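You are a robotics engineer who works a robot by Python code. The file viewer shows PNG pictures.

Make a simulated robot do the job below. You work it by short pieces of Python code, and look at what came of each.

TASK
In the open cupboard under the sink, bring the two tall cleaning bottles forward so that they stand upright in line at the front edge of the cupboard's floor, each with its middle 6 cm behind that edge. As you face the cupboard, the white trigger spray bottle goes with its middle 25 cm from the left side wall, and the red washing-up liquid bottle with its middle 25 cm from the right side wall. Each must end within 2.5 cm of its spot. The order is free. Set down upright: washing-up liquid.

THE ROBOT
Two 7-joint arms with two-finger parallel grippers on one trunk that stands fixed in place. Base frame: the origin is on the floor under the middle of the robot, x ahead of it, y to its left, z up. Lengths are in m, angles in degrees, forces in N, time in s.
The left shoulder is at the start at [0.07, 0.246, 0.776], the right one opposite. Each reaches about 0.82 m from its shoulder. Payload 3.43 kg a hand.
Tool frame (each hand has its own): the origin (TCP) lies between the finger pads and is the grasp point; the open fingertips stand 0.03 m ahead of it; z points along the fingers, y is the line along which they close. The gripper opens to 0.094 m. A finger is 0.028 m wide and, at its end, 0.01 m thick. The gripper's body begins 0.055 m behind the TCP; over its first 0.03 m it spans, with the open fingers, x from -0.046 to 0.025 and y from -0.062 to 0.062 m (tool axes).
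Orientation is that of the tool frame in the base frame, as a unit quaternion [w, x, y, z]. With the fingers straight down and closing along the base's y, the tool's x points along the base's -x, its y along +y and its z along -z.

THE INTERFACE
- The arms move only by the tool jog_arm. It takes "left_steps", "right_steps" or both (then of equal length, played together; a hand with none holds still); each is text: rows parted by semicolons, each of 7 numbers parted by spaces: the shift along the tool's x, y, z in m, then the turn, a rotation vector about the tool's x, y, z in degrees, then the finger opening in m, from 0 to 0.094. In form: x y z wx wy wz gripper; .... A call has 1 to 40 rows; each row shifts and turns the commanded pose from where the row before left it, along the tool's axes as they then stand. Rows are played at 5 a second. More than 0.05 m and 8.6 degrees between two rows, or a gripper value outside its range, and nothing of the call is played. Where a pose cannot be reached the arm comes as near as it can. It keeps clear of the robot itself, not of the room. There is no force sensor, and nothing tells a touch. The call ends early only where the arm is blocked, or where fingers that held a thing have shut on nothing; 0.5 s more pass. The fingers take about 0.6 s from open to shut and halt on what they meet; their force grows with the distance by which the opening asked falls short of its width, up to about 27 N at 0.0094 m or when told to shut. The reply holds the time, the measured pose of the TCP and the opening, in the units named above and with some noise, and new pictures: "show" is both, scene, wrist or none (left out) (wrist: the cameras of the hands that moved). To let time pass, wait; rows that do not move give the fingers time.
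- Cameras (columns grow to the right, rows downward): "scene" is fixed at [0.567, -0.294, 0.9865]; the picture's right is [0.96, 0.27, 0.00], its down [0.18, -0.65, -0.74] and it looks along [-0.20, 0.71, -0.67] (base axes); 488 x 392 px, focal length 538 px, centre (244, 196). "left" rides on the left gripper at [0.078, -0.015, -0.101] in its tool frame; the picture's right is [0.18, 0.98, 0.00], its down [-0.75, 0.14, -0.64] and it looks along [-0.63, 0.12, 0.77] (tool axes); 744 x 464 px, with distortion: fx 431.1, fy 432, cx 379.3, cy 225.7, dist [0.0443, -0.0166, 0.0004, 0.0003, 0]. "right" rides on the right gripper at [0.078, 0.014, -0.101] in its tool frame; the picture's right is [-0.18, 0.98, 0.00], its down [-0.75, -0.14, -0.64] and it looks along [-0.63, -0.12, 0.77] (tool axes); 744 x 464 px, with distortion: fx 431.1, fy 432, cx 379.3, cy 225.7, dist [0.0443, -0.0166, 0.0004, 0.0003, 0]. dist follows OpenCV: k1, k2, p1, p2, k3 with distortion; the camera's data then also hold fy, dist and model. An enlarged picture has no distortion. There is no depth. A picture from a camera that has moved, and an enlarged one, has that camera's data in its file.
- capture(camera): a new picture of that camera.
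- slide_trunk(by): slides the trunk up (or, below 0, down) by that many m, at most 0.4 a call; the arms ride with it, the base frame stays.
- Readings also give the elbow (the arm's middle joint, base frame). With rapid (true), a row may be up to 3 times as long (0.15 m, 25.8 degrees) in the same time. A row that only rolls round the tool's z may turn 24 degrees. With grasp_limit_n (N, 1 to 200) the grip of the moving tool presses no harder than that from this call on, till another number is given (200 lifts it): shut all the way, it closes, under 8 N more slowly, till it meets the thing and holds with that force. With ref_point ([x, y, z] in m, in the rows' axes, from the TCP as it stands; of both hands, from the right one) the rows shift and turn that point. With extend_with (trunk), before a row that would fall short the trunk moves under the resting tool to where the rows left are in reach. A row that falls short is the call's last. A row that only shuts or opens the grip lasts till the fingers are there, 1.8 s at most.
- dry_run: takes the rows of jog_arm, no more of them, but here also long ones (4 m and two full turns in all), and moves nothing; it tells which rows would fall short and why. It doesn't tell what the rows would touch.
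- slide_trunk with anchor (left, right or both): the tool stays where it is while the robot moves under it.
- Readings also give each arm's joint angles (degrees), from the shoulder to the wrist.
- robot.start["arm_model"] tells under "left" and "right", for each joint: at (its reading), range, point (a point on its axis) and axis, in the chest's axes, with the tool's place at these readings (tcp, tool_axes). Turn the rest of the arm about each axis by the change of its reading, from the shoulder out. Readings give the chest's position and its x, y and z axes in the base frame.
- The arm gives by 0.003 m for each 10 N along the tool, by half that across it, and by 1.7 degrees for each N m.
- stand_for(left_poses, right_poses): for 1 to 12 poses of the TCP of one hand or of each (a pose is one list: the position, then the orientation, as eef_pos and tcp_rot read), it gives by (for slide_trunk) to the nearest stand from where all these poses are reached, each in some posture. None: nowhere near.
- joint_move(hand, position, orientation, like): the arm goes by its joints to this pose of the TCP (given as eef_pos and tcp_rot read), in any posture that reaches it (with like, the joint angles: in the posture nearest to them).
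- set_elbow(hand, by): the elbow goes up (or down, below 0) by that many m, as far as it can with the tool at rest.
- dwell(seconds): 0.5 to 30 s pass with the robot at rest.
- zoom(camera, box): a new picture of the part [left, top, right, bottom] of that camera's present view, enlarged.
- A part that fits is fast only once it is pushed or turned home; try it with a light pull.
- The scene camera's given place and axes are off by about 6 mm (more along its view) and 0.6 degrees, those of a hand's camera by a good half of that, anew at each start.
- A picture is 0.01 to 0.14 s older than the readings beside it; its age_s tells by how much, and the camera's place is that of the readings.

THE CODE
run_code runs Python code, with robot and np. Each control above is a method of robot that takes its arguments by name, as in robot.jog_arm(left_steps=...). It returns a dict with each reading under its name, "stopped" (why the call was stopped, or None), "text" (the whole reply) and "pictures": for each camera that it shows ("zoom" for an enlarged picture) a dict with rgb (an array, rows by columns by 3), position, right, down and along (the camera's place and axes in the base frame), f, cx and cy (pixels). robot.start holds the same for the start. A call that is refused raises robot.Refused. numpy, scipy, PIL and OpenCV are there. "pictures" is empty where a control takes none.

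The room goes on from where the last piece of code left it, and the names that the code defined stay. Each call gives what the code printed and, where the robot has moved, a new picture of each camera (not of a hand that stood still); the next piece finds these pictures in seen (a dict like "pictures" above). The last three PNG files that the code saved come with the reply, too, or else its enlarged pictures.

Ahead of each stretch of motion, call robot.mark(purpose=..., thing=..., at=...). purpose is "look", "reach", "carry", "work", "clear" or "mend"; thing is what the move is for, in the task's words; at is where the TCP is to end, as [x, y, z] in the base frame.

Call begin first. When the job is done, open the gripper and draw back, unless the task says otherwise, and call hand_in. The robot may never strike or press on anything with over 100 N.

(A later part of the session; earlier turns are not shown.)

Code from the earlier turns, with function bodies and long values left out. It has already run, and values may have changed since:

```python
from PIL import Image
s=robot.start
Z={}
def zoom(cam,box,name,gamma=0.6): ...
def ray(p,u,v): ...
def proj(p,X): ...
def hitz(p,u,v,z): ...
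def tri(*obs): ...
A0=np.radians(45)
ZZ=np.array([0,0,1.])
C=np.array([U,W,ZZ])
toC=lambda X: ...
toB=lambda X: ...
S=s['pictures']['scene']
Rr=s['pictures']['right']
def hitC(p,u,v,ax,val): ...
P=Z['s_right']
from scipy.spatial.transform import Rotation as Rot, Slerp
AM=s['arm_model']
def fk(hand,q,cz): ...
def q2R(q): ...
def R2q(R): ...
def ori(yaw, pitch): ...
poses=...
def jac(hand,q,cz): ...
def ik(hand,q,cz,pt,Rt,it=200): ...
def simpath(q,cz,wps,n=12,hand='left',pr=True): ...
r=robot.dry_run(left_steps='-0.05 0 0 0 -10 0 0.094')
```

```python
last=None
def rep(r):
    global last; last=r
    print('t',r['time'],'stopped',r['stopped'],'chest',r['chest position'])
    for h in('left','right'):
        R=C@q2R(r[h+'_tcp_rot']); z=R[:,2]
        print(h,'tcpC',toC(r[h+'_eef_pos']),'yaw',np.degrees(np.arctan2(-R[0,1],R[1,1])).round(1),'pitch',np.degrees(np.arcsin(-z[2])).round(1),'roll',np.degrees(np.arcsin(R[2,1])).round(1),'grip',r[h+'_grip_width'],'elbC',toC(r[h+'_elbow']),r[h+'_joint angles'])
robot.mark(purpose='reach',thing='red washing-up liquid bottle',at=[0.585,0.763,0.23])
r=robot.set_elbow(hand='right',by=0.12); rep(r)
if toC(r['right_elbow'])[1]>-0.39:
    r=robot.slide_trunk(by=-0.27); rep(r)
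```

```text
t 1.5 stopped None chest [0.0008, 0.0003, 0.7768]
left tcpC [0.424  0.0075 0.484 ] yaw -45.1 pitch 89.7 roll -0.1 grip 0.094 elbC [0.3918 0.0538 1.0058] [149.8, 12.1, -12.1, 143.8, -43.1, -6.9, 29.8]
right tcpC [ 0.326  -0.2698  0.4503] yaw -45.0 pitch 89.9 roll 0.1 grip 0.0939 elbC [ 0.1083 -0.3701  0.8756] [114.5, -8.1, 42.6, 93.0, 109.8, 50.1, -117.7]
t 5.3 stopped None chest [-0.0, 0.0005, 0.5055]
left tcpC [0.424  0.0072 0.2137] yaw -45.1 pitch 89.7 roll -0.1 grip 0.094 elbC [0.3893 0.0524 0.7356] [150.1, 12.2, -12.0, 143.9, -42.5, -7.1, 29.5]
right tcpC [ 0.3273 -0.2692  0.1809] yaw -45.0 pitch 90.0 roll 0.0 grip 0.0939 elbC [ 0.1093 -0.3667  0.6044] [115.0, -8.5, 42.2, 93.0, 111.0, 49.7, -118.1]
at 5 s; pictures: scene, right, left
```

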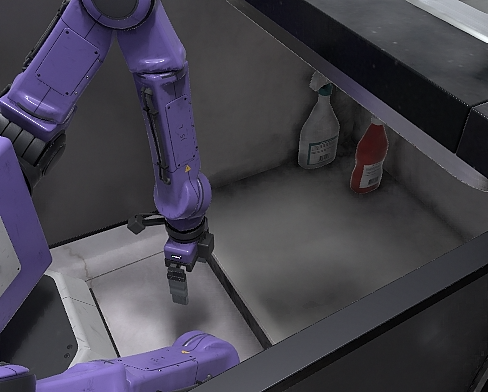

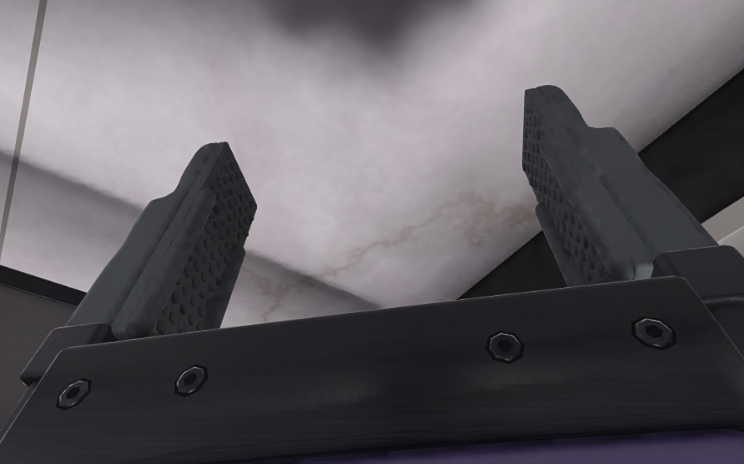

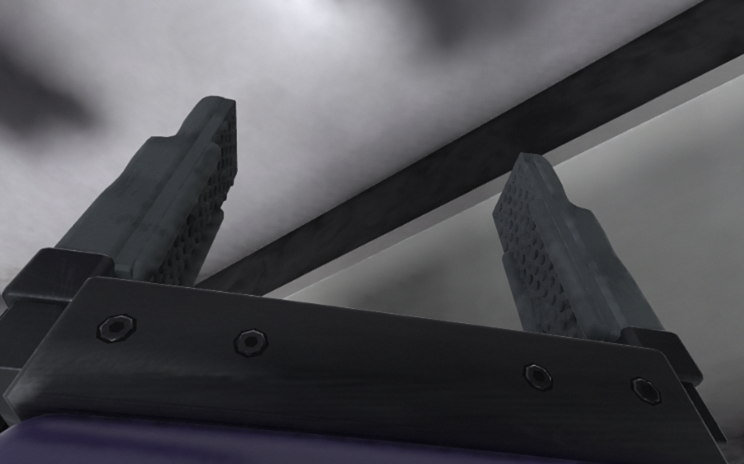

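```python
V1=dict(seen)
for z in (0.09,0.1,0.105,0.11,0.12):
    print('z',z)
    print(' L low',hitC(V1['left'],743,72,2,z),hitC(V1['left'],286,299,2,z))
    print(' L high',hitC(Z['l_edge'],700,0,2,z),hitC(Z['l_edge'],75,405,2,z))
    print(' R high',hitC(Z['r_edge'],548,0,2,z),hitC(Z['r_edge'],135,440,2,z))
print('plinth',hitC(V1['left'],704,0,2,0),hitC(V1['left'],196,284,2,0),hitC(V1['right'],743,66,2,0),hitC(V1['right'],457,298,2,0))
zoom('right',[644,160,744,260],'r_edge2',0.6)
zoom('scene',[100,150,280,290],'s_lcorner',0.45)
zoom('scene',[190,120,350,230],'s_lwall',0.45)
```

```text
z 0.09
 L low [0.5356 0.1586 0.09  ] [ 0.535  -0.1591  0.09  ]
 L high [0.5319 0.1118 0.09  ] [ 0.5283 -0.3054  0.09  ]
 R high [ 0.5298 -0.1605  0.09  ] [ 0.5304 -0.4888  0.09  ]
z 0.1
 L low [0.5278 0.1538 0.1   ] [ 0.5272 -0.1498  0.1   ]
 L high [0.5285 0.1106 0.1   ] [ 0.5248 -0.2982  0.1   ]
 R high [ 0.5244 -0.1615  0.1   ] [ 0.525  -0.4826  0.1   ]
z 0.105
 L low [0.5239 0.1515 0.105 ] [ 0.5233 -0.1452  0.105 ]
 L high [0.5267 0.11   0.105 ] [ 0.5231 -0.2946  0.105 ]
 R high [ 0.5217 -0.162   0.105 ] [ 0.5223 -0.4796  0.105 ]
z 0.11
 L low [0.5201 0.1491 0.11  ] [ 0.5194 -0.1406  0.11  ]
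 L high [0.525  0.1094 0.11  ] [ 0.5214 -0.291   0.11  ]
 R high [ 0.5191 -0.1625  0.11  ] [ 0.5197 -0.4765  0.11  ]
z 0.12
 L low [0.5123 0.1444 0.12  ] [ 0.5117 -0.1313  0.12  ]
 L high [0.5215 0.1082 0.12  ] [ 0.518  -0.2838  0.12  ]
 R high [ 0.5137 -0.1634  0.12  ] [ 0.5143 -0.4703  0.12  ]
plinth [0.5381 0.1862 0.    ] [ 0.5323 -0.3049  0.    ] [ 0.5341 -0.1581  0.    ] [ 0.5329 -0.4333  0.    ]
r_edge2 (462, 744, 3) {'position': array([0.3446, 0.0556, 0.2829]), 'right': array([0.1853, 0.9827, 0.0008]), 'down': array([ 0.7536, -0.1426,  0.6416]), 'along': array([ 0.6307, -0.1182, -0.767 ]), 'f': 2025.5, 'cx': -1041.7, 'cy': 303.5, 'age_s': 0.02}
s_lcorner (392, 488, 3) {'position': array([ 0.567 , -0.294 ,  0.9865]), 'right': array([0.9634, 0.2682, 0.    ]), 'down': array([ 0.1798, -0.6457, -0.7421]), 'along': array([-0.1991,  0.7149, -0.6703]), 'f': 1459.9, 'cx': 390.4, 'cy': 130.9, 'age_s': 0.101}
s_lwall (392, 488, 3) {'position': array([ 0.567 , -0.294 ,  0.9865]), 'right': array([0.9634, 0.2682, 0.    ]), 'down': array([ 0.1798, -0.6457, -0.7421]), 'along': array([-0.1991,  0.7149, -0.6703]), 'f': 1642.4, 'cx': 164.7, 'cy': 260.1, 'age_s': 0.101}
at 5 s; pictures: r_edge2.png, s_lcorner.png, s_lwall.png
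```

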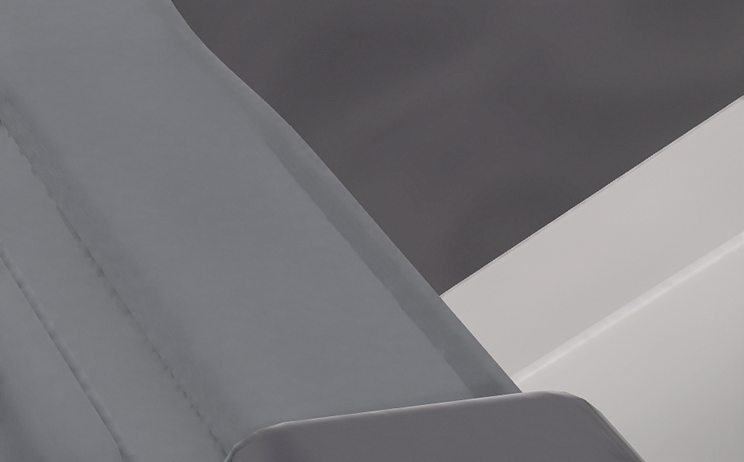

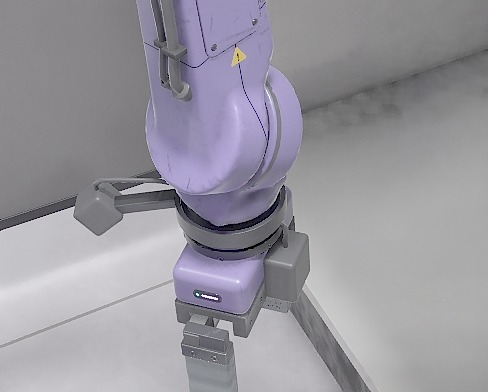

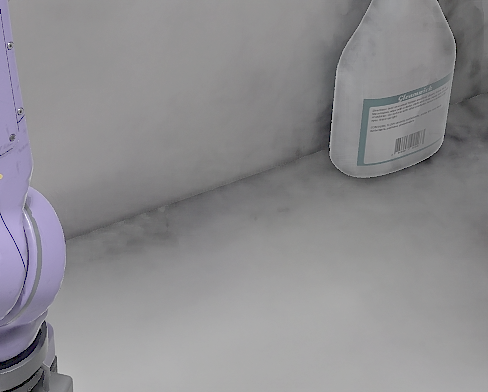

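```python
print([hitC(Z['r_edge2'],*q,2,z) for z in (0.1,0.105) for q in [(743,233),(514,379)]])
FZ=0.102
from scipy.interpolate import PchipInterpolator, CubicSpline
def cur(r=None):
    r=r or last
    return np.array(r['left_eef_pos']),q2R(r['left_tcp_rot'])
def rows_from(poses,grips,start=None):
    p0,R0=start or cur(); out=[]
    for (p,R),g in zip(poses,grips):
        d=R0.T@(p-p0); w=np.degrees(Rot.from_matrix(R0.T@R).as_rotvec())
        assert np.linalg.norm(d)<0.05 and np.linalg.norm(w)<8.6,(d,w)
        out.append(' '.join(f'{x:.5f}' for x in [*d,*w,g])); p0,R0=p,R
    return '; '.join(out)
def ease(n):
    t=np.linspace(0,1,n+1)[1:]; return 0.35*t+0.65*(3*t*t-2*t**3)
def lcam(p,R):
    c=dict(V1['left']); c.pop('rgb')
    p0=np.array(LP0[0]);R0=LP0[1]
    c['position']=p+R@R0.T@(c['position']-p0)
    for k in('right','down','along'): c[k]=R@R0.T@c[k]
    return c
LP0=cur()
def simposes(poses,pr=2):
    q=last['left_joint angles'];cz=last['chest position'][2]
    for i,(p,R) in enumerate(poses):
        q,e,pts=ik('left',q,cz,p,R)
        if i%pr==0 or i==len(poses)-1: print(i,toC(p).round(3),q.round(0),round(e,4),'elb',toC(pts[3]).round(3),'wr',toC(pts[5]).round(3),'cam',toC(p+R@[0.078,-0.015,-0.101]).round(3))
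p0,R0=cur(); w0=p0-0.19*R0[:,2]
p1=toB([0.63,0.08,0.24]);R1=ori(8,38); w1=p1-0.19*R1[:,2]
poses=[]
for t in ease(13):
    R=ori(-45+53*t,90-52*t); poses.append((w0+(w1-w0)*t+0.19*R[:,2],R))
simposes(poses)
c=lcam(p1,R1)
for X in [(0.953,0.126,0.1),(0.953,0.126,0.34),(0.9,0.25,0.1),(0.9,0.25,0.3),(0.9,0.25,0.38),(0.7,0.3,0.1),(1.04,0.3,0.1)]: print(X,proj(c,toB(X)))
rows=rows_from(poses,[0.094]*len(poses))
print(robot.dry_run(left_steps=rows)['text'])
```

```text
[array([ 0.5323, -0.2068,  0.1   ]), array([ 0.5325, -0.2339,  0.1   ]), array([ 0.5255, -0.2068,  0.105 ]), array([ 0.5257, -0.2331,  0.105 ])]
0 [0.432 0.004 0.212] [149.  11. -13. 143. -43.  -3.  30.] 0.0 elb [0.387 0.047 0.733] wr [0.427 0.009 0.402] cam [0.362 0.049 0.31 ]
2 [ 0.458 -0.001  0.208] [146.   6. -15. 142. -42.   8.  31.] 0.0001 elb [0.382 0.022 0.727] wr [0.434 0.016 0.396] cam [0.374 0.041 0.296]
4 [ 0.498 -0.001  0.207] [141.   1. -19. 141. -37.  22.  31.] 0.0 elb [ 0.376 -0.01   0.714] wr [0.445 0.025 0.387] cam [0.396 0.032 0.279]
6 [0.544 0.011 0.211] [136.  -4. -23. 138. -28.  33.  31.] 0.0 elb [ 0.372 -0.039  0.694] wr [0.456 0.036 0.378] cam [0.427 0.028 0.262]
8 [0.586 0.035 0.221] [130.  -8. -27. 136. -18.  41.  32.] 0.0 elb [ 0.371 -0.063  0.672] wr [0.467 0.046 0.369] cam [0.461 0.031 0.251]
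10 [0.615 0.061 0.232] [125. -11. -30. 134.  -8.  45.  32.] 0.0 elb [ 0.371 -0.08   0.651] wr [0.476 0.054 0.361] cam [0.489 0.04  0.244]
12 [0.63 0.08 0.24] [122. -12. -32. 133.  -2.  46.  32.] 0.0 elb [ 0.371 -0.088  0.638] wr [0.482 0.059 0.357] cam [0.506 0.047 0.241]
(0.953, 0.126, 0.1) [363.7978  73.2778]
(0.953, 0.126, 0.34) [330.9901 301.0111]
(0.9, 0.25, 0.1) [496.158   86.2148]
(0.9, 0.25, 0.3) [465.3446 285.1057]
(0.9, 0.25, 0.38) [453.6719 363.5102]
(0.7, 0.3, 0.1) [757.9107  15.0671]
(1.04, 0.3, 0.1) [475.6424 120.6086]
every row is in reach
at 5 s; pictures: scene
```

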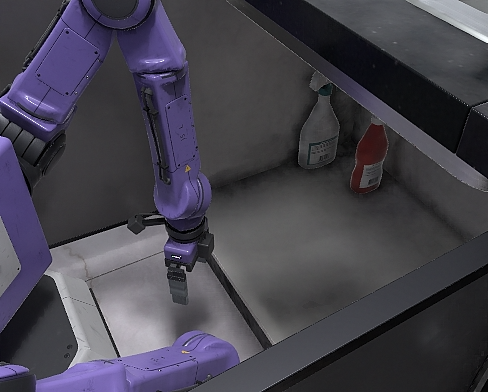

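```python
p1=toB([0.645,0.08,0.24]);R1=ori(9,31); w1=p1-0.19*R1[:,2]
poses=[]
for t in ease(13):
    R=ori(-45+54*t,90-59*t); poses.append((w0+(w1-w0)*t+0.19*R[:,2],R))
rows=rows_from(poses,[0.094]*len(poses))
d=robot.dry_run(left_steps=rows)['text'];print(d)
if 'every row' in d:
    robot.mark(purpose='reach',thing='red washing-up liquid bottle',at=[0.585,0.763,0.23])
    rep(robot.jog_arm(left_steps=rows))
```

```text
every row is in reach
t 8.4 stopped None chest [-0.0005, 0.0006, 0.5071]
left tcpC [0.6454 0.0797 0.2422] yaw 9.1 pitch 31.1 roll -0.3 grip 0.094 elbC [ 0.3813 -0.0933  0.6234] [119.2, -11.0, -30.9, 130.7, 6.8, 53.5, 24.2]
right tcpC [ 0.3287 -0.269   0.1809] yaw -45.0 pitch 90.0 roll 0.0 grip 0.0939 elbC [ 0.1084 -0.3668  0.6044] [114.8, -8.6, 42.1, 92.9, 110.9, 49.6, -118.0]
at 8 s; pictures: scene, left
```

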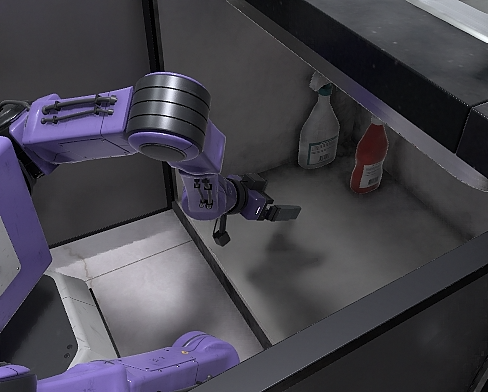

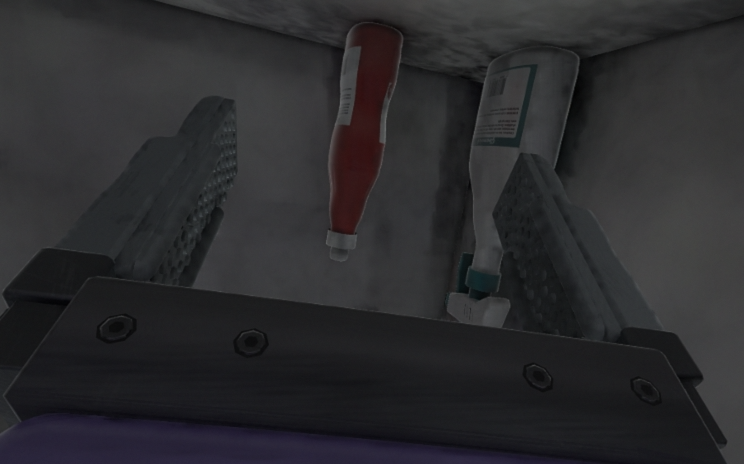

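```python
V2=dict(seen)
zoom('left',[290,10,440,275],'l2_red',0.45)
zoom('left',[400,20,744,335],'l2_white',0.45)
zoom('scene',[135,160,235,260],'s_lcorner',0.5)
```

```text
l2_red (462, 744, 3) {'position': array([0.3371, 0.4024, 0.2271]), 'right': array([-0.8506,  0.5   , -0.1627]), 'down': array([-0.2136, -0.0458,  0.9758]), 'along': array([0.4805, 0.8648, 0.1458]), 'f': 758.6, 'cx': 397.0, 'cy': 375.2, 'age_s': 0.041}
l2_white (462, 744, 3) {'position': array([0.3371, 0.4024, 0.2271]), 'right': array([-0.8506,  0.5   , -0.1627]), 'down': array([-0.2136, -0.0458,  0.9758]), 'along': array([0.4805, 0.8648, 0.1458]), 'f': 637.6, 'cx': 181.8, 'cy': 300.9, 'age_s': 0.041}
s_lcorner (392, 488, 3) {'position': array([ 0.567 , -0.294 ,  0.9865]), 'right': array([0.9634, 0.2682, 0.    ]), 'down': array([ 0.1798, -0.6457, -0.7421]), 'along': array([-0.1991,  0.7149, -0.6703]), 'f': 2110.9, 'cx': 475.3, 'cy': 141.1, 'age_s': 0.058}
at 8 s; pictures: l2_red.png, l2_white.png, s_lcorner.png
```

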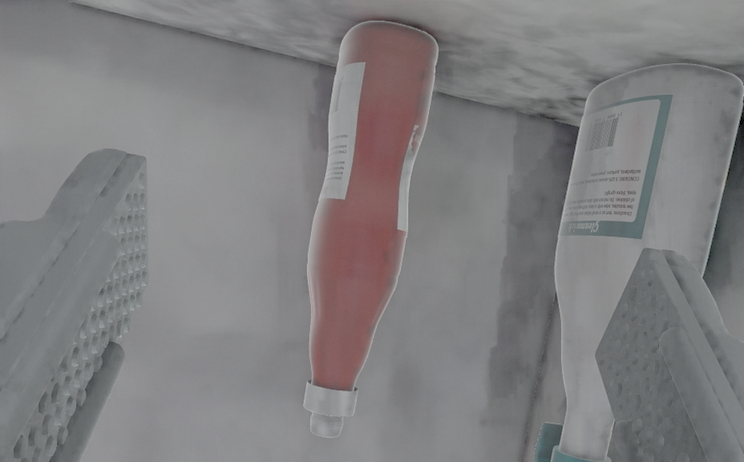

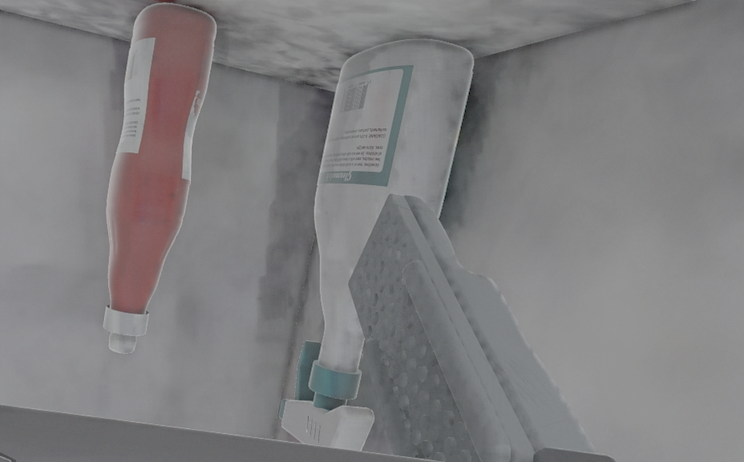

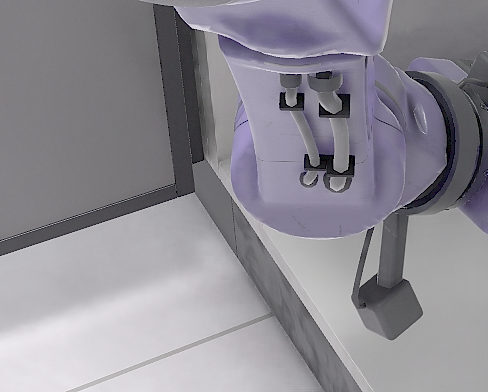

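```python
def T(*o):
    X,e=tri(*o); return toC(X),np.round(e,4)
print('red cap base',T((Z['s_red'],276,70),(Z['l2_red'],331,388)), T((Z['s_red'],276,70),(Z['l2_red'],331,388),(Z['l_red'],645,362)))
print('red top',T((Z['l2_red'],325,435),(Z['l_red'],686,419)))
print('white collar mid',T((Z['s_white'],262,102),(Z['l2_white'],335,380)))
print('white collar base',T((Z['s_white'],261,110),(Z['l2_white'],337,368)))
P=Z['l2_white']
for z in (0.1,0.102,0.105):
    print(z,'left wall',hitC(P,478,57,2,z),hitC(P,695,1,2,z),'back',hitC(P,215,63,2,z),hitC(P,0,9,2,z),hitC(P,334,92,2,z))
    print('   white base',hitC(P,345,62,2,z),hitC(P,380,44,2,z),hitC(P,420,39,2,z),hitC(P,455,43,2,z),hitC(P,472,54,2,z))
    print('   red base',[hitC(Z['l2_red'],*q,2,z) for q in [(343,37),(360,22),(385,21),(415,27),(436,41)]])
print('scene left corner',hitC(Z['s_lcorner'],222,181,2,FZ),hitC(Z['s_lcorner'],372,392,2,FZ),'wall',hitC(Z['s_lwall'],67,238,2,FZ),hitC(Z['s_lwall'],326,149,2,FZ))
print('scene white base',[hitC(Z['s_white'],*q,2,FZ) for q in [(169,347),(183,366),(205,372),(240,365),(275,352),(294,336)]])
print('scene red base',[hitC(Z['s_red'],*q,2,FZ) for q in [(162,335),(178,358),(205,366),(240,359),(270,344),(283,330)]])
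P=Z['l2_red']
for a,b in [((339,50),(437,60)),((329,130),(424,135)),((324,180),(411,190)),((308,250),(401,265)),((310,330),(376,340))]:
    print('red sil',hitC(P,*a,0,0.953),hitC(P,*b,0,0.953))
P=Z['l2_white']
for a,b in [((340,72),(469,92)),((324,340),(363,345)),((313,362),(361,372)),((309,387),(357,398)),((283,400),(374,410))]:
    print('white sil',hitC(P,*a,0,0.903),hitC(P,*b,0,0.903))
```

```text
red cap base (array([0.9494, 0.126 , 0.3018]), array([0.0048, 0.0048])) (array([0.9519, 0.127 , 0.3035]), array([0.0064, 0.0038, 0.0038]))
red top (array([0.9547, 0.1302, 0.3343]), array([0.0016, 0.0016]))
white collar mid (array([0.9019, 0.266 , 0.3238]), array([0.0049, 0.0049]))
white collar base (array([0.9035, 0.2672, 0.316 ]), array([0.0043, 0.0043]))
0.1 left wall [0.903  0.3272 0.1   ] [0.7627 0.3279 0.1   ] back [1.0872 0.2015 0.1   ] [1.0751 0.0188 0.1   ] [1.0918 0.3215 0.1   ]
   white base [0.9879 0.2755 0.1   ] [0.9274 0.2683 0.1   ] [0.8988 0.2795 0.1   ] [0.8896 0.2987 0.1   ] [0.9005 0.3204 0.1   ]
   red base [array([1.0039, 0.1152, 0.1   ]), array([0.9664, 0.118 , 0.1   ]), array([0.9535, 0.1294, 0.1   ]), array([0.9506, 0.1458, 0.1   ]), array([0.9659, 0.1629, 0.1   ])]
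0.102 left wall [0.897  0.3228 0.102 ] [0.7589 0.3235 0.102 ] back [1.0783 0.1991 0.102 ] [1.0664 0.0192 0.102 ] [1.0828 0.3172 0.102 ]
   white base [0.9806 0.2719 0.102 ] [0.921  0.2648 0.102 ] [0.8929 0.2758 0.102 ] [0.8838 0.2947 0.102 ] [0.8946 0.3161 0.102 ]
   red base [array([0.9963, 0.1141, 0.102 ]), array([0.9594, 0.1169, 0.102 ]), array([0.9467, 0.1281, 0.102 ]), array([0.9439, 0.1443, 0.102 ]), array([0.9589, 0.1611, 0.102 ])]
0.105 left wall [0.888  0.3161 0.105 ] [0.7533 0.3169 0.105 ] back [1.065  0.1954 0.105 ] [1.0534 0.0198 0.105 ] [1.0694 0.3107 0.105 ]
   white base [0.9696 0.2665 0.105 ] [0.9115 0.2596 0.105 ] [0.884  0.2703 0.105 ] [0.8752 0.2887 0.105 ] [0.8857 0.3096 0.105 ]
   red base [array([0.985 , 0.1125, 0.105 ]), array([0.9489, 0.1152, 0.105 ]), array([0.9365, 0.1261, 0.105 ]), array([0.9338, 0.1419, 0.105 ]), array([0.9485, 0.1583, 0.105 ])]
scene left corner [0.5213 0.2885 0.102 ] [0.523 0.092 0.102] wall [0.6181 0.3066 0.102 ] [0.8671 0.3005 0.102 ]
scene white base [array([0.8644, 0.2912, 0.102 ]), array([0.8608, 0.2665, 0.102 ]), array([0.8713, 0.2522, 0.102 ]), array([0.8994, 0.2461, 0.102 ]), array([0.9321, 0.2458, 0.102 ]), array([0.9568, 0.2548, 0.102 ])]
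scene red base [array([0.9235, 0.1454, 0.102 ]), array([0.9188, 0.124 , 0.102 ]), array([0.9284, 0.1103, 0.102 ]), array([0.9506, 0.105 , 0.102 ]), array([0.9751, 0.1068, 0.102 ]), array([0.9903, 0.113 , 0.102 ])]
red sil [0.953  0.1068 0.1205] [0.953  0.1618 0.1134]
red sil [0.953  0.1077 0.1625] [0.953  0.1614 0.1545]
red sil [0.953  0.109  0.1894] [0.953  0.1591 0.1857]
red sil [0.953  0.1058 0.2287] [0.953  0.1605 0.2285]
red sil [0.953  0.1135 0.2733] [0.953  0.1529 0.2738]
white sil [0.903  0.2316 0.1297] [0.903  0.3263 0.1227]
white sil [0.903  0.2575 0.2999] [0.903  0.2876 0.3002]
white sil [0.903  0.2527 0.3157] [0.903  0.2904 0.3193]
white sil [0.903  0.2535 0.3333] [0.903  0.2916 0.3381]
white sil [0.903  0.2362 0.344 ] [0.903  0.307  0.3457]
at 8 s; pictures: none, as the robot has not moved
```

```python
from scipy.optimize import least_squares
Z['V1l']=V1['left'];Z['V1r']=V1['right']
camof=lambda n:{'s':0,'l':1,'r':2}[n[0]] if n[0]!='V' else {'l':1,'r':2}[n[-1]]
LINES={
'front':[('l_edge',700,0),('l_edge',75,405),('r_edge',548,0),('r_edge',135,440),('s_edge',184,111),('s_edge',292,274),('V1l',743,72),('V1l',286,299),('r_edge2',743,233),('r_edge2',514,379),('s_lcorner',222,181),('s_lcorner',372,392)],
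'plinth':[('l_edge',622,0),('l_edge',82,360),('r_edge',450,0),('r_edge',100,400),('s_edge',170,158),('s_edge',257,291),('V1l',704,0),('V1l',196,284),('V1r',743,66),('V1r',457,298),('s_lcorner',195,192),('s_lcorner',326,392)],
'right':[('r_corner',325,230),('r_corner',620,391)],
'rightv':[('r_corner',325,230),('r_corner',338,425)],
'left':[('l2_white',478,57),('l2_white',695,1),('s_lwall',67,238),('s_lwall',326,149)],
'back':[('l2_white',215,63),('l2_white',0,9),('l2_white',334,92),('s_bot',335,303),('s_bot',440,392),('s_thing',245,0),('s_thing',386,125)],
'blv':[('l2_white',275,435),('l2_white',316,235),('s_bot',264,125),('s_bot',247,223)],
}
PTS={'redcap':[('s_red',276,70),('l2_red',331,388),('l_red',645,362)],'redtop':[('l2_red',325,435),('l_red',686,419)],
'wmid':[('s_white',262,102),('l2_white',335,380)]}
def corr(p,c):
    q={k:v for k,v in p.items() if k!='rgb'}
    M=np.array([p['right'],p['down'],p['along']]).T
    q['position']=p['position']+M@c[:3]; M2=M@Rot.from_rotvec(c[3:]).as_matrix()
    q['right'],q['down'],q['along']=M2.T
    return q
sig=np.array([[.004,.004,.008]+[np.radians(.45)]*3,[.0025]*3+[np.radians(.3)]*3,[.0025]*3+[np.radians(.3)]*3])
def res(x,verbose=False):
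    cs=x[:18].reshape(3,6); yaw,Df,Dp,Wr,Wl,Db,fz=x[18:25]; rD,rW,rz1,rz2,wD,wW,wz=x[25:32]
    a=A0+yaw;u=np.array([np.cos(a),np.sin(a),0]);w=np.array([-np.sin(a),np.cos(a),0])
    ln={'front':(Df*u+fz*ZZ,w),'plinth':(Dp*u,w),'right':(Wr*w+fz*ZZ,u),'rightv':(Wr*w+Df*u,ZZ),'left':(Wl*w+fz*ZZ,u),'back':(Db*u+fz*ZZ,w),'blv':(Db*u+Wl*w,ZZ)}
    pt={'redcap':toB([rD,rW,rz1]),'redtop':toB([rD,rW,rz2]),'wmid':toB([wD,wW,wz])}
    out=list((cs/sig).ravel())
    for k,obs in LINES.items():
        for n,uu,vv in obs:
            o,d=ray(corr(Z[n],cs[camof(n)]),uu,vv); nn=np.cross(ln[k][0]-o,ln[k][1]); e=d@nn/np.linalg.norm(nn)
            out.append(e/(0.001 if n[0]=='s' else 0.0025))
            if verbose and abs(out[-1])>1.5: print(k,n,uu,vv,round(out[-1],1))
    for k,obs in PTS.items():
        for n,uu,vv in obs:
            p=corr(Z[n],cs[camof(n)]); e=(proj(p,pt[k])-[uu,vv])/p['f']/(0.0015 if n[0]=='s' else 0.003); out+=list(e)
            if verbose: print(k,n,e.round(1))
    return np.array(out)
x0=np.r_[np.zeros(18),0,.524,.533,-.483,.305,1.04,.102,.953,.127,.303,.335,.902,.266,.324]
def fit():
    global sol,CS
    sol=least_squares(res,x0,x_scale=0.005); res(sol.x,True); CS=sol.x[:18].reshape(3,6)
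    sd=np.sqrt(np.diag(np.linalg.inv(sol.jac.T@sol.jac)))
    print((CS/sig).round(1),sol.cost)
    for n,v,e in zip('yaw Df Dp Wr Wl Db fz rD rW rz1 rz2 wD wW wz'.split(),sol.x[18:],sd[18:]): print(n,round(v,4),'+-',round(e,4))
fit()
ZC=lambda n:corr(Z[n],CS[camof(n)])
```

```text
front s_lcorner 222 181 -2.9
redcap s_red [ 0.1 -0.2]
redcap l2_red [0.2 0. ]
redcap l_red [ 0.3 -0.3]
redtop l2_red [-0.5  0.1]
redtop l_red [-0.1 -0.1]
wmid s_white [-0.1 -0.1]
wmid l2_white [-0.1 -0.1]
[[-0.4  0.  -0.5  0.5 -0.2 -1.1]
 [-0.2  0.6 -0.4  1.  -0.2 -1.1]
 [ 0.1 -0.3  0.5 -0.4 -0.2  0.3]] 16.478828836366336
yaw -0.004 +- 0.0032
Df 0.5206 +- 0.0019
Dp 0.5345 +- 0.0018
Wr -0.4782 +- 0.0047
Wl 0.3082 +- 0.005
Db 1.0406 +- 0.0042
fz 0.1083 +- 0.0016
rD 0.9511 +- 0.0029
rW 0.1295 +- 0.0023
rz1 0.3045 +- 0.0021
rz2 0.333 +- 0.0022
wD 0.9045 +- 0.0035
wW 0.2718 +- 0.0036
wz 0.3258 +- 0.0023
at 8 s; pictures: none, as the robot has not moved
```

```python
FZ=0.108
P=ZC('s_red')
for a,b,z in [((201,341),(279,320),0.13),((219,250),(293,233),0.197)]:
    A_,B_=hitC(P,*a,2,z),hitC(P,*b,2,z); print('red label',A_,B_,np.degrees(np.arctan2(*(B_-A_)[[1,0]])))
print('red width',hitC(P,184,210,1,0.135),hitC(P,319,160,1,0.125),hitC(P,186,240,1,0.135),hitC(P,296,250,1,0.125))
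P=ZC('s_white')
for a,b,z in [((200,358),(295,329),0.125),((207,283),(305,259),0.19)]:
    A_,B_=hitC(P,*a,2,z),hitC(P,*b,2,z); print('white label',A_,B_,np.degrees(np.arctan2(*(B_-A_)[[1,0]])))
def curC():
    p,R=cur();R=C@R
    return np.r_[toC(p),np.degrees(np.arctan2(-R[0,1],R[1,1])),np.degrees(np.arcsin(-R[2,2]))]
def path(wps,n=None,v=0.022,w=5.0,start=None):
    wps=np.array([curC() if start is None else start]+[list(x) for x in wps],float)
    seg=np.maximum(np.linalg.norm(np.diff(wps[:,:3],axis=0),axis=1)/v,np.linalg.norm(np.diff(wps[:,3:],axis=0),axis=1)/w)
    sc=np.r_[0,np.cumsum(seg)]; n=n or int(np.ceil(sc[-1]))+1
    f=PchipInterpolator(sc/sc[-1],wps)
    return [(toB(x[:3]),ori(x[3],x[4])) for x in f(ease(n))]
poses=path([(0.85,0.123,0.233,4,18)])
simposes(poses)
rows=rows_from(poses,[0.094]*len(poses)); print(robot.dry_run(left_steps=rows)['text'])
```

```text
red label [0.9214 0.1164 0.13  ] [0.9743 0.1093 0.13  ] -7.706754985527427
red label [0.923 0.118 0.197] [0.9705 0.1099 0.197 ] -9.640392526731256
red width [0.9071 0.135  0.2202] [0.9946 0.125  0.2308] [0.9128 0.135  0.1963] [0.9924 0.125  0.1655]
white label [0.8626 0.2563 0.125 ] [0.9469 0.2509 0.125 ] -3.640535867592508
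white label [0.866  0.2619 0.19  ] [0.9473 0.2519 0.19  ] -7.034507433052893
0 [0.655 0.082 0.242] [118. -10. -32. 129.   6.  53.  24.] 0.0 elb [ 0.386 -0.088  0.621] wr [0.493 0.056 0.338] cam [0.532 0.047 0.226]
2 [0.689 0.089 0.24 ] [115.  -7. -35. 123.   4.  53.  24.] 0.0 elb [ 0.404 -0.08   0.608] wr [0.523 0.066 0.33 ] cam [0.567 0.057 0.219]
4 [0.735 0.099 0.238] [111.  -2. -38. 114.   2.  53.  24.] 0.0 elb [ 0.427 -0.066  0.59 ] wr [0.565 0.078 0.319] cam [0.613 0.069 0.211]
6 [0.784 0.109 0.236] [107.   4. -40. 103.   1.  52.  23.] 0.0 elb [ 0.45  -0.048  0.568] wr [0.609 0.092 0.308] cam [0.663 0.082 0.202]
8 [0.825 0.118 0.234] [103.   9. -42.  93.   1.  50.  23.] 0.0 elb [ 0.467 -0.03   0.548] wr [0.647 0.103 0.298] cam [0.706 0.093 0.194]
10 [0.85  0.123 0.233] [100.  12. -42.  87.   1.  49.  23.] 0.0 elb [ 0.476 -0.017  0.534] wr [0.67  0.11  0.292] cam [0.731 0.1   0.19 ]
every row is in reach
at 8 s; pictures: scene
```

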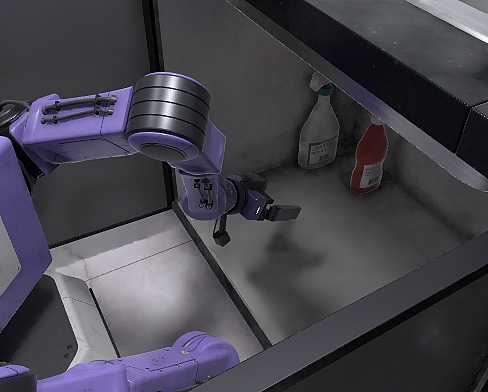

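```python
poses=path([(0.85,0.138,0.233,-5,19)])
rows=rows_from(poses,np.linspace(0.094,0.08,len(poses))); d=robot.dry_run(left_steps=rows)['text'];print(d)
if 'every row' in d:
    robot.mark(purpose='reach',thing='red washing-up liquid bottle',at=[float(x) for x in toB([0.95,0.13,0.23])])
    rep(robot.jog_arm(left_steps=rows))
    Z['l3']=robot.capture(camera='left')['pictures']['left']
    Image.fromarray((255*(Z['l3']['rgb']/255.)**0.45).astype(np.uint8)).save('l3.png')
```

```text
every row is in reach
t 11.1 stopped None chest [-0.0005, 0.0006, 0.5076]
left tcpC [0.8497 0.1388 0.2336] yaw -4.8 pitch 18.9 roll 0.3 grip 0.0798 elbC [0.4895 0.0043 0.5316] [100.0, 16.3, -44.0, 86.7, -17.0, 58.2, 27.9]
right tcpC [ 0.3287 -0.269   0.181 ] yaw -45.0 pitch 90.0 roll 0.0 grip 0.0939 elbC [ 0.1092 -0.3671  0.607 ] [114.8, -8.6, 42.0, 92.9, 110.9, 49.6, -118.0]
at 11 s; pictures: scene, left, l3.png
```

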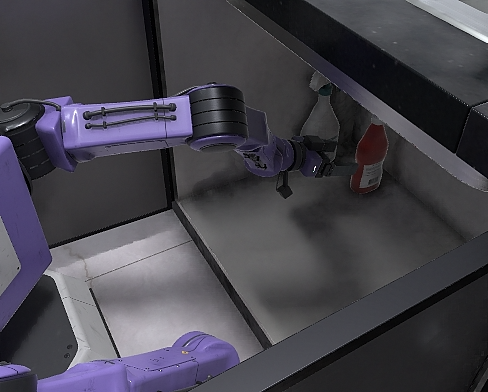

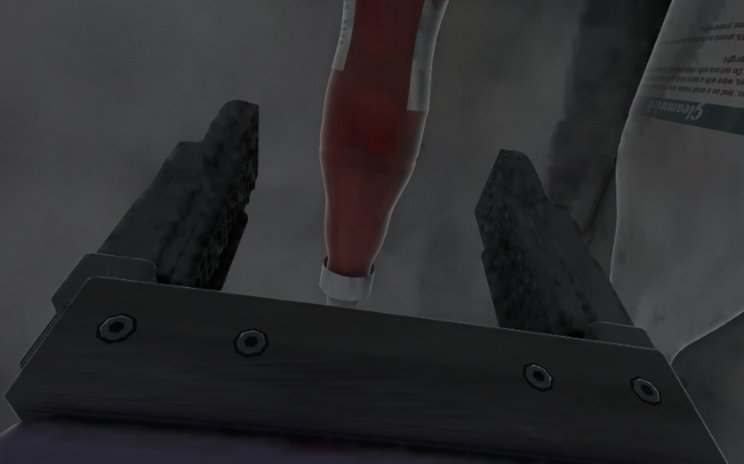

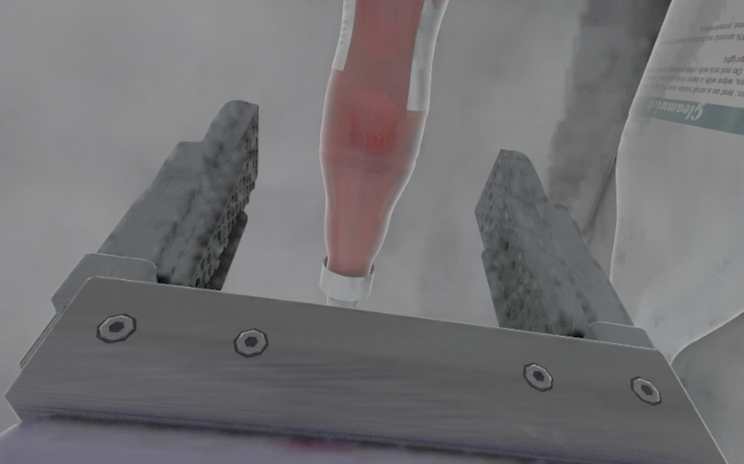

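```python
PTS['redcap'].append(('l3',348.5,264)); LINES['front'].remove(('s_lcorner',222,181))
LINES['blv']+= [('l3',586,238),('l3',612,170)]
fit()
P=ZC('l3')
for a,b in [((343,10),(440,25)),((330,75),(431,90)),((323,110),(425,125)),((320,150),(416,165)),((326,200),(394,210)),((323,260),(375,267))]:
    A_,B_=hitC(P,*a,0,0.951),hitC(P,*b,0,0.951);print(A_,B_,(A_+B_)/2,(B_-A_)[1].round(4))
p,R=cur()
for sy in(-1,1):
    for sx in(-0.014,-0.007,0.007,0.014): print(sy,sx,proj(P,p+R@[sx,sy*0.04,0.03]),proj(P,p+R@[sx,sy*0.05,0.03]))
```

```text
redcap s_red [ 0.6 -0.1]
redcap l2_red [ 0.4 -0.4]
redcap l_red [ 0.2 -0.5]
redcap l3 [-0.2  0.3]
redtop l2_red [-0.3 -0.1]
redtop l_red [0. 0.]
wmid s_white [0.1 0.1]
wmid l2_white [0.1 0. ]
[[ 0.1 -0.  -0.5  0.5 -0.5 -1.2]
 [-0.2  0.5  0.   1.4  0.5 -1. ]
 [ 0.2 -0.6  0.9 -0.5 -0.3  0.4]] 12.252881532200512
yaw -0.0045 +- 0.0031
Df 0.5218 +- 0.0018
Dp 0.5342 +- 0.0018
Wr -0.4787 +- 0.0047
Wl 0.3119 +- 0.0048
Db 1.0415 +- 0.0039
fz 0.1064 +- 0.0015
rD 0.953 +- 0.002
rW 0.1317 +- 0.0019
rz1 0.3027 +- 0.002
rz2 0.3316 +- 0.0021
wD 0.905 +- 0.0034
wW 0.2736 +- 0.0034
wz 0.3245 +- 0.0022
[0.951  0.1099 0.1737] [0.951  0.1555 0.1721] [0.951  0.1327 0.1729] 0.0456
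[0.951  0.1077 0.2027] [0.951  0.1577 0.2009] [0.951  0.1327 0.2018] 0.05
[0.951  0.1064 0.2197] [0.951  0.1584 0.2178] [0.951  0.1324 0.2187] 0.0519
[0.951  0.1075 0.2398] [0.951  0.1581 0.2386] [0.951  0.1328 0.2392] 0.0506
[0.951  0.1141 0.2661] [0.951  0.1514 0.265 ] [0.951  0.1327 0.2655] 0.0373
[0.951  0.1172 0.3017] [0.951  0.1471 0.3005] [0.951  0.1321 0.3011] 0.0299
-1 -0.014 [259.8556 171.9425] [231.1365 167.2779]
-1 -0.007 [260.1799 155.1509] [230.6102 150.1813]
-1 0.007 [260.8431 118.3837] [229.401  112.7107]
-1 0.014 [261.1821  98.1852] [228.7063  92.1058]
1 -0.014 [472.4475 206.1277] [497.4035 210.0986]
1 -0.007 [478.6177 191.3117] [504.2249 195.4837]
1 0.007 [492.0848 159.0552] [519.1108 163.6809]
1 0.014 [499.4567 141.4422] [527.257  146.3253]
at 11 s; pictures: none, as the robot has not moved
```

```python
FZ=0.1065
poses=path([(0.951,0.1325,0.227,-4,16)],n=7)
rows=rows_from(poses,[0.08]*len(poses))+'; 0 0 0 0 0 0 0.08; 0 0 0 0 0 0 0'
d=robot.dry_run(left_steps=rows)['text'];print(d)
if 'every row' in d:
    robot.mark(purpose='reach',thing='red washing-up liquid bottle',at=[float(x) for x in poses[-1][0]])
    rep(robot.jog_arm(left_steps=rows,grasp_limit_n=25))
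    zoom('scene',[300,100,410,205],'s_g1',0.5)
```

```text
every row is in reach
t 14.0 stopped None chest [-0.0006, 0.0006, 0.5076]
left tcpC [0.9512 0.1327 0.2263] yaw -4.2 pitch 15.7 roll 0.1 grip 0.0537 elbC [0.5053 0.0672 0.4698] [87.4, 29.5, -37.4, 49.8, -9.7, 37.7, 30.8]
right tcpC [ 0.3287 -0.2689  0.1811] yaw -45.0 pitch 90.0 roll 0.0 grip 0.0939 elbC [ 0.1092 -0.3671  0.607 ] [114.8, -8.6, 42.1, 92.9, 110.9, 49.6, -118.0]
s_g1 (392, 488, 3) {'position': array([ 0.567 , -0.294 ,  0.9865]), 'right': array([0.9634, 0.2682, 0.    ]), 'down': array([ 0.1798, -0.6457, -0.7421]), 'along': array([-0.1991,  0.7149, -0.6703]), 'f': 2010.4, 'cx': -170.4, 'cy': 358.4, 'age_s': 0.107}
at 14 s; pictures: scene, left, s_g1.png
```

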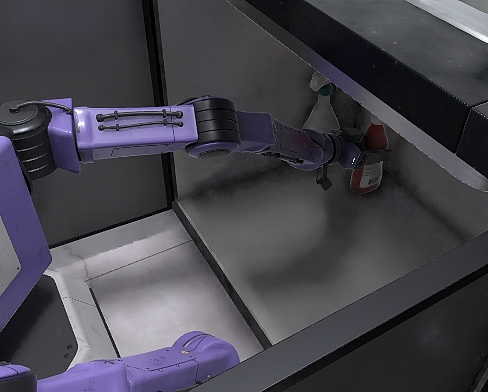

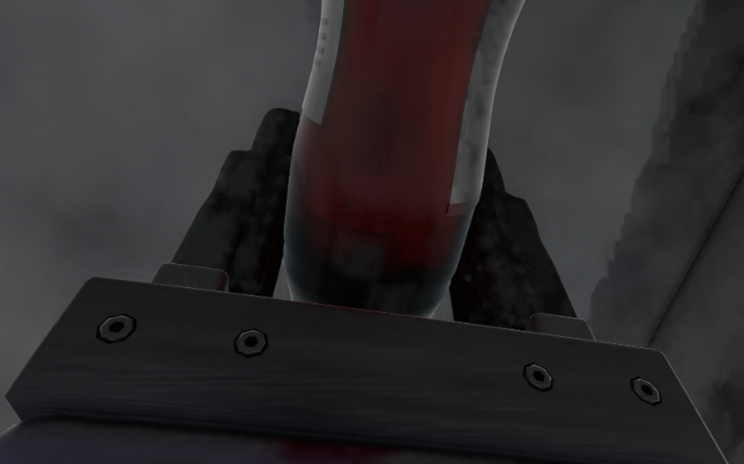

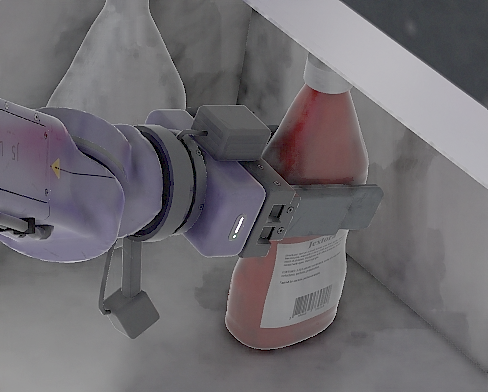

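```python
G1=dict(seen); g1=curC()
def spot(side):
    yaw,Df,Dp,Wr,Wl,Db,fz=sol.x[18:25]
    a=A0+yaw;u=np.array([np.cos(a),np.sin(a),0]);w=np.array([-np.sin(a),np.cos(a),0])
    return toC((Df+0.06)*u+((Wr+0.25) if side=='r' else (Wl-0.25))*w)
tr=spot('r');print(tr,spot('l'))
poses=path([(0.935,0.132,0.248,-4,16),(0.80,0.07,0.254,-10,16),(0.66,-0.11,0.254,-23,16),(tr[0],tr[1],0.243,-31,16)],v=0.024)
simposes(poses,3)
rows=rows_from(poses,[0]*len(poses))
d=robot.dry_run(left_steps=rows)['text'];print(d)
if 'every row' in d:
    robot.mark(purpose='carry',thing='red washing-up liquid bottle',at=[float(x) for x in toB([tr[0],tr[1],0.226])])
    rep(robot.jog_arm(left_steps=rows))
    zoom('scene',[250,220,410,370],'s_c1',0.5)
```

```text
[ 0.5808 -0.2313  0.    ] [0.5821 0.0593 0.    ]
0 [0.946 0.133 0.236] [ 90.  28. -39.  54. -11.  39.  31.] 0.0 elb [0.506 0.059 0.485] wr [0.763 0.146 0.288] cam [0.827 0.126 0.189]
3 [0.91  0.127 0.251] [ 98.  22. -42.  70. -13.  48.  29.] 0.0 elb [0.498 0.029 0.521] wr [0.728 0.141 0.303] cam [0.791 0.121 0.203]
6 [0.841 0.096 0.254] [103.  11. -43.  91. -15.  62.  25.] 0.0 elb [ 0.473 -0.019  0.548] wr [0.66  0.12  0.306] cam [0.721 0.096 0.206]
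9 [0.773 0.046 0.254] [106.  -0. -41. 106. -14.  72.  20.] 0.0 elb [ 0.438 -0.064  0.564] wr [0.594 0.084 0.306] cam [0.654 0.056 0.207]
12 [ 0.716 -0.025  0.254] [109. -12. -35. 115. -10.  75.  16.] 0.0 elb [ 0.392 -0.102  0.577] wr [0.542 0.029 0.306] cam [ 0.599 -0.004  0.207]
15 [ 0.666 -0.101  0.254] [113. -21. -27. 118.  -3.  74.  13.] 0.0 elb [ 0.344 -0.128  0.589] wr [ 0.498 -0.031  0.306] cam [ 0.551 -0.069  0.207]
18 [ 0.623 -0.164  0.251] [118. -23. -16. 118.   2.  74.   3.] 0.0 elb [ 0.327 -0.128  0.608] wr [ 0.46  -0.082  0.303] cam [ 0.511 -0.124  0.204]
21 [ 0.593 -0.212  0.245] [119. -23.  -8. 115.   6.  74.  -5.] 0.0 elb [ 0.321 -0.128  0.614] wr [ 0.434 -0.121  0.298] cam [ 0.482 -0.166  0.198]
23 [ 0.581 -0.231  0.243] [120. -23.  -5. 114.   7.  73.  -8.] 0.0 elb [ 0.32  -0.128  0.614] wr [ 0.424 -0.137  0.295] cam [ 0.471 -0.183  0.196]
every row is in reach
t 19.3 stopped None chest [-0.0003, 0.0007, 0.5073]
left tcpC [ 0.58   -0.2314  0.2443] yaw -30.9 pitch 16.2 roll -0.4 grip 0.0537 elbC [ 0.3738 -0.0924  0.6275] [120.8, -9.3, 2.3, 114.2, 0.8, 79.3, -22.0]
right tcpC [ 0.3287 -0.269   0.1807] yaw -45.0 pitch 90.0 roll 0.0 grip 0.0939 elbC [ 0.1092 -0.3671  0.607 ] [114.8, -8.6, 42.1, 92.9, 110.9, 49.6, -118.0]
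s_c1 (392, 488, 3) {'position': array([ 0.567 , -0.294 ,  0.9865]), 'right': array([0.9634, 0.2682, 0.    ]), 'down': array([ 0.1798, -0.6457, -0.7421]), 'along': array([-0.1991,  0.7149, -0.6703]), 'f': 1407.3, 'cx': 19.3, 'cy': -62.7, 'age_s': 0.074}
at 19 s; pictures: scene, left, s_c1.png
```

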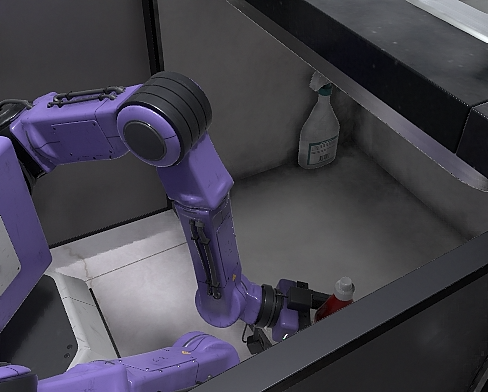

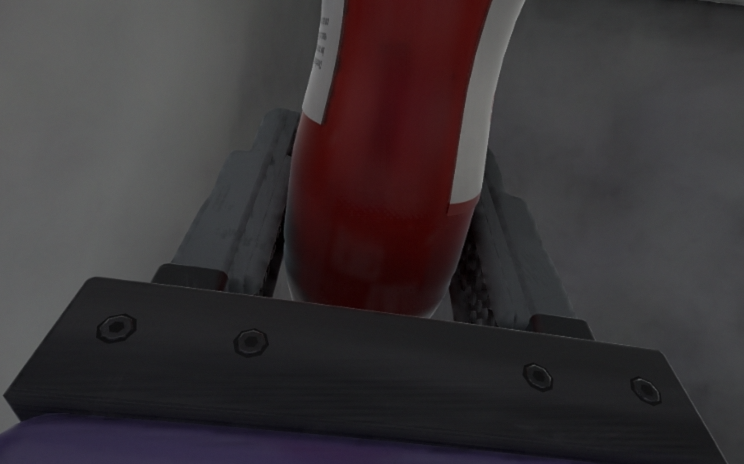

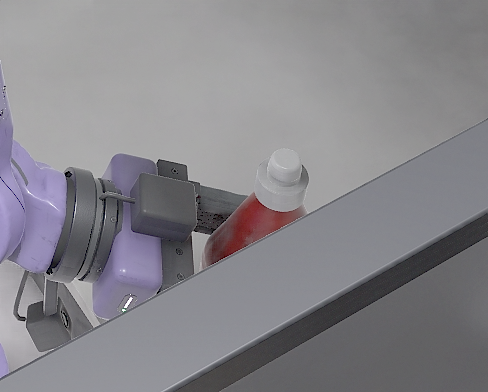

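```python
print('cap top',hitC(ZC('s_c1'),285,158,2,0.3316+0.018))
poses=path([(tr[0],tr[1],0.2252,-31,15.8)],n=4)
rows=rows_from(poses,[0]*len(poses))+'; 0 0 0 0 0 0 0'
robot.mark(purpose='carry',thing='red washing-up liquid bottle',at=[float(x) for x in poses[-1][0]])
r=robot.jog_arm(left_steps=rows); rep(r)
if r['stopped'] is None:
    robot.mark(purpose='clear',thing='red washing-up liquid bottle',at=[float(x) for x in toB([0.50,-0.182,0.265])])
    rep(robot.jog_arm(left_steps='0 0 0 0 0 0 0.06; 0 0 0 0 0 0 0.082'))
zoom('scene',[250,220,410,370],'s_c2',0.5)
print('cap top expected',proj(ZC('s_c2'),toB([tr[0],tr[1],0.3316])))
```

```text
cap top [ 0.582  -0.2302  0.3496]
t 20.5 stopped None chest [-0.0004, 0.0006, 0.5074]
left tcpC [ 0.5827 -0.2318  0.2276] yaw -31.1 pitch 15.6 roll 0.1 grip 0.0537 elbC [ 0.3765 -0.1034  0.6116] [116.8, -10.2, 1.4, 111.6, 0.3, 81.2, -22.1]
right tcpC [ 0.3287 -0.2691  0.1809] yaw -45.0 pitch 90.0 roll 0.0 grip 0.0939 elbC [ 0.1092 -0.3671  0.607 ] [114.8, -8.6, 42.1, 92.9, 110.9, 49.6, -118.0]
t 21.5 stopped None chest [-0.0005, 0.0005, 0.5073]
left tcpC [ 0.5829 -0.232   0.2274] yaw -30.9 pitch 15.6 roll 0.1 grip 0.0816 elbC [ 0.3767 -0.1001  0.6073] [116.7, -10.2, 1.4, 111.5, 0.4, 81.1, -22.1]
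right tcpC [ 0.3287 -0.2688  0.181 ] yaw -45.0 pitch 90.0 roll 0.0 grip 0.0939 elbC [ 0.1085 -0.3662  0.6072] [114.8, -8.6, 42.1, 92.9, 110.9, 49.6, -118.0]
s_c2 (392, 488, 3) {'position': array([ 0.567 , -0.294 ,  0.9865]), 'right': array([0.9634, 0.2682, 0.    ]), 'down': array([ 0.1798, -0.6457, -0.7421]), 'along': array([-0.1991,  0.7149, -0.6703]), 'f': 1407.3, 'cx': 19.3, 'cy': -62.7, 'age_s': 0.05}
cap top expected [280.4105 179.6784]
at 22 s; pictures: scene, left, s_c2.png
```

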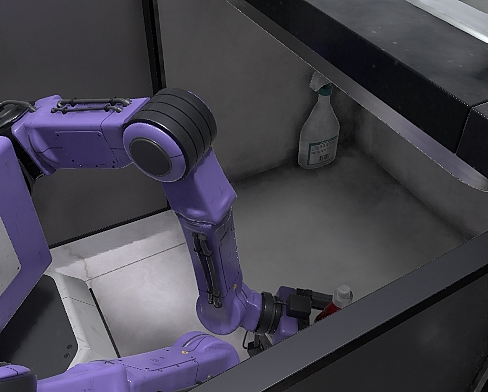

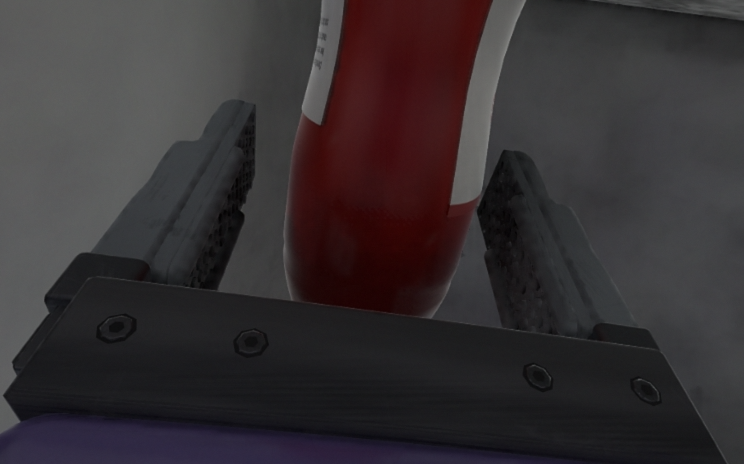

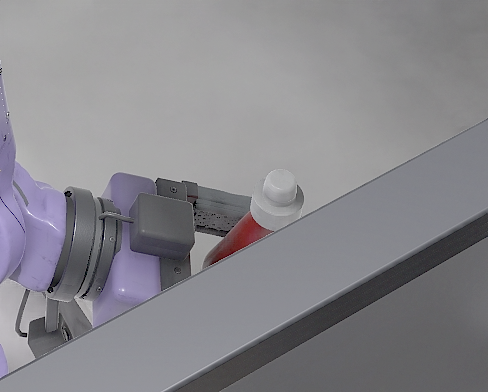

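```python
Z['l4']=seen['left']
print('line in l4',hitC(ZC('l4'),600,1,2,FZ),hitC(ZC('l4'),743,20,2,FZ))
def toolhit(P,pR,u,v,ax,val):
    o,d=ray(P,u,v); o=pR[1].T@(o-pR[0]); d=pR[1].T@d; return o+d*(val-o[ax])/d[ax]
P=ZC('V1l')
for q in [(521,153),(541,155),(552,168),(569,203),(592,212),(662,329),(235,100),(215,96),(198,103),(177,135),(150,138),(56,247)]:
    print(q,toolhit(P,LP0,*q,0,0.013))
for q in [(92,277),(661,350)]: print('body',toolhit(P,LP0,*q,2,-0.055))
zoom('scene',[298,62,348,112],'s_head',0.45)
P=ZC('s_white')
for nm,q in [('rear top',(231,37)),('rear',(209,90)),('rear low',(229,106)),('collar l',(238,105)),('collar r',(286,100)),('neck l',(239,138)),('neck r',(277,145)),('trig',(310,109)),('shoulder l',(178,245)),('shoulder r',(309,220))]:
    print(nm,hitC(P,*q,1,0.2736),hitC(P,*q,1,0.26))
P=ZC('l2_white')
for nm,q,D in [('rear r',(333,447),0.872),('rear r',(343,406),0.872),('rear l',(374,412),0.872),('rear l',(362,450),0.872),('neck',(324,340),0.911),('neck',(363,345),0.899),('collar',(313,362),0.913),('collar',(361,372),0.897),('collar',(309,387),0.913),('collar',(357,398),0.897),('trig',(305,342),0.95)]:
    print(nm,hitC(P,*q,0,D))
im=Z['l2_white']['rgb'][300:462,250:420]
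Image.fromarray((255*(im/255.)**0.45).astype(np.uint8)[::-1,::-1]).resize((170*4,162*4),Image.BICUBIC).save('head2.png')
```

```text
line in l4 [ 1.04   -0.2331  0.1065] [ 1.0461 -0.1046  0.1065]
(521, 153) [0.013  0.0456 0.0245]
(541, 155) [0.013  0.0531 0.0256]
(552, 168) [0.013  0.0545 0.0177]
(569, 203) [ 0.013   0.0534 -0.0016]
(592, 212) [ 0.013   0.0594 -0.0044]
(662, 329) [ 0.013   0.0586 -0.0453]
(235, 100) [ 0.013  -0.0488  0.0258]
(215, 96) [ 0.013  -0.0548  0.026 ]
(198, 103) [ 0.013  -0.0579  0.0194]
(177, 135) [ 0.013  -0.0571 -0.0002]
(150, 138) [ 0.013  -0.0624 -0.0038]
(56, 247) [ 0.013  -0.0625 -0.0448]
body [ 0.0183 -0.0505 -0.055 ]
body [ 0.0179  0.0498 -0.055 ]
s_head (392, 488, 3) {'position': array([ 0.567 , -0.294 ,  0.9865]), 'right': array([0.9634, 0.2682, 0.    ]), 'down': array([ 0.1798, -0.6457, -0.7421]), 'along': array([-0.1991,  0.7149, -0.6703]), 'f': 4221.9, 'cx': -375.4, 'cy': 1050.6, 'age_s': 0.05}
rear top [0.8719 0.2736 0.3836] [0.8614 0.26   0.3929]
rear [0.8579 0.2736 0.3473] [0.8477 0.26   0.3571]
rear low [0.8763 0.2736 0.3296] [0.8658 0.26   0.3397]
collar l [0.884  0.2736 0.3282] [0.8734 0.26   0.3384]
collar r [0.9258 0.2736 0.3203] [0.9145 0.26   0.3306]
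neck l [0.8881 0.2736 0.3006] [0.8774 0.26   0.3112]
neck r [0.9229 0.2736 0.2845] [0.9117 0.26   0.2953]
trig [0.9486 0.2736 0.3066] [0.937  0.26   0.3171]
shoulder l [0.8438 0.2736 0.2243] [0.8338 0.26   0.2361]
shoulder r [0.9627 0.2736 0.2072] [0.9509 0.26   0.2192]
rear r [0.872  0.2624 0.3603]
rear r [0.872  0.2633 0.3326]
rear l [0.872  0.2865 0.3347]
rear l [0.872  0.2838 0.3609]
neck [0.911  0.2624 0.2987]
neck [0.899  0.2854 0.2967]
collar [0.913  0.2586 0.3154]
collar [0.897  0.287  0.3151]
collar [0.913  0.2594 0.3334]
collar [0.897  0.2882 0.3335]
trig [0.95   0.2689 0.3091]
at 22 s; pictures: s_head.png, head2.png
```

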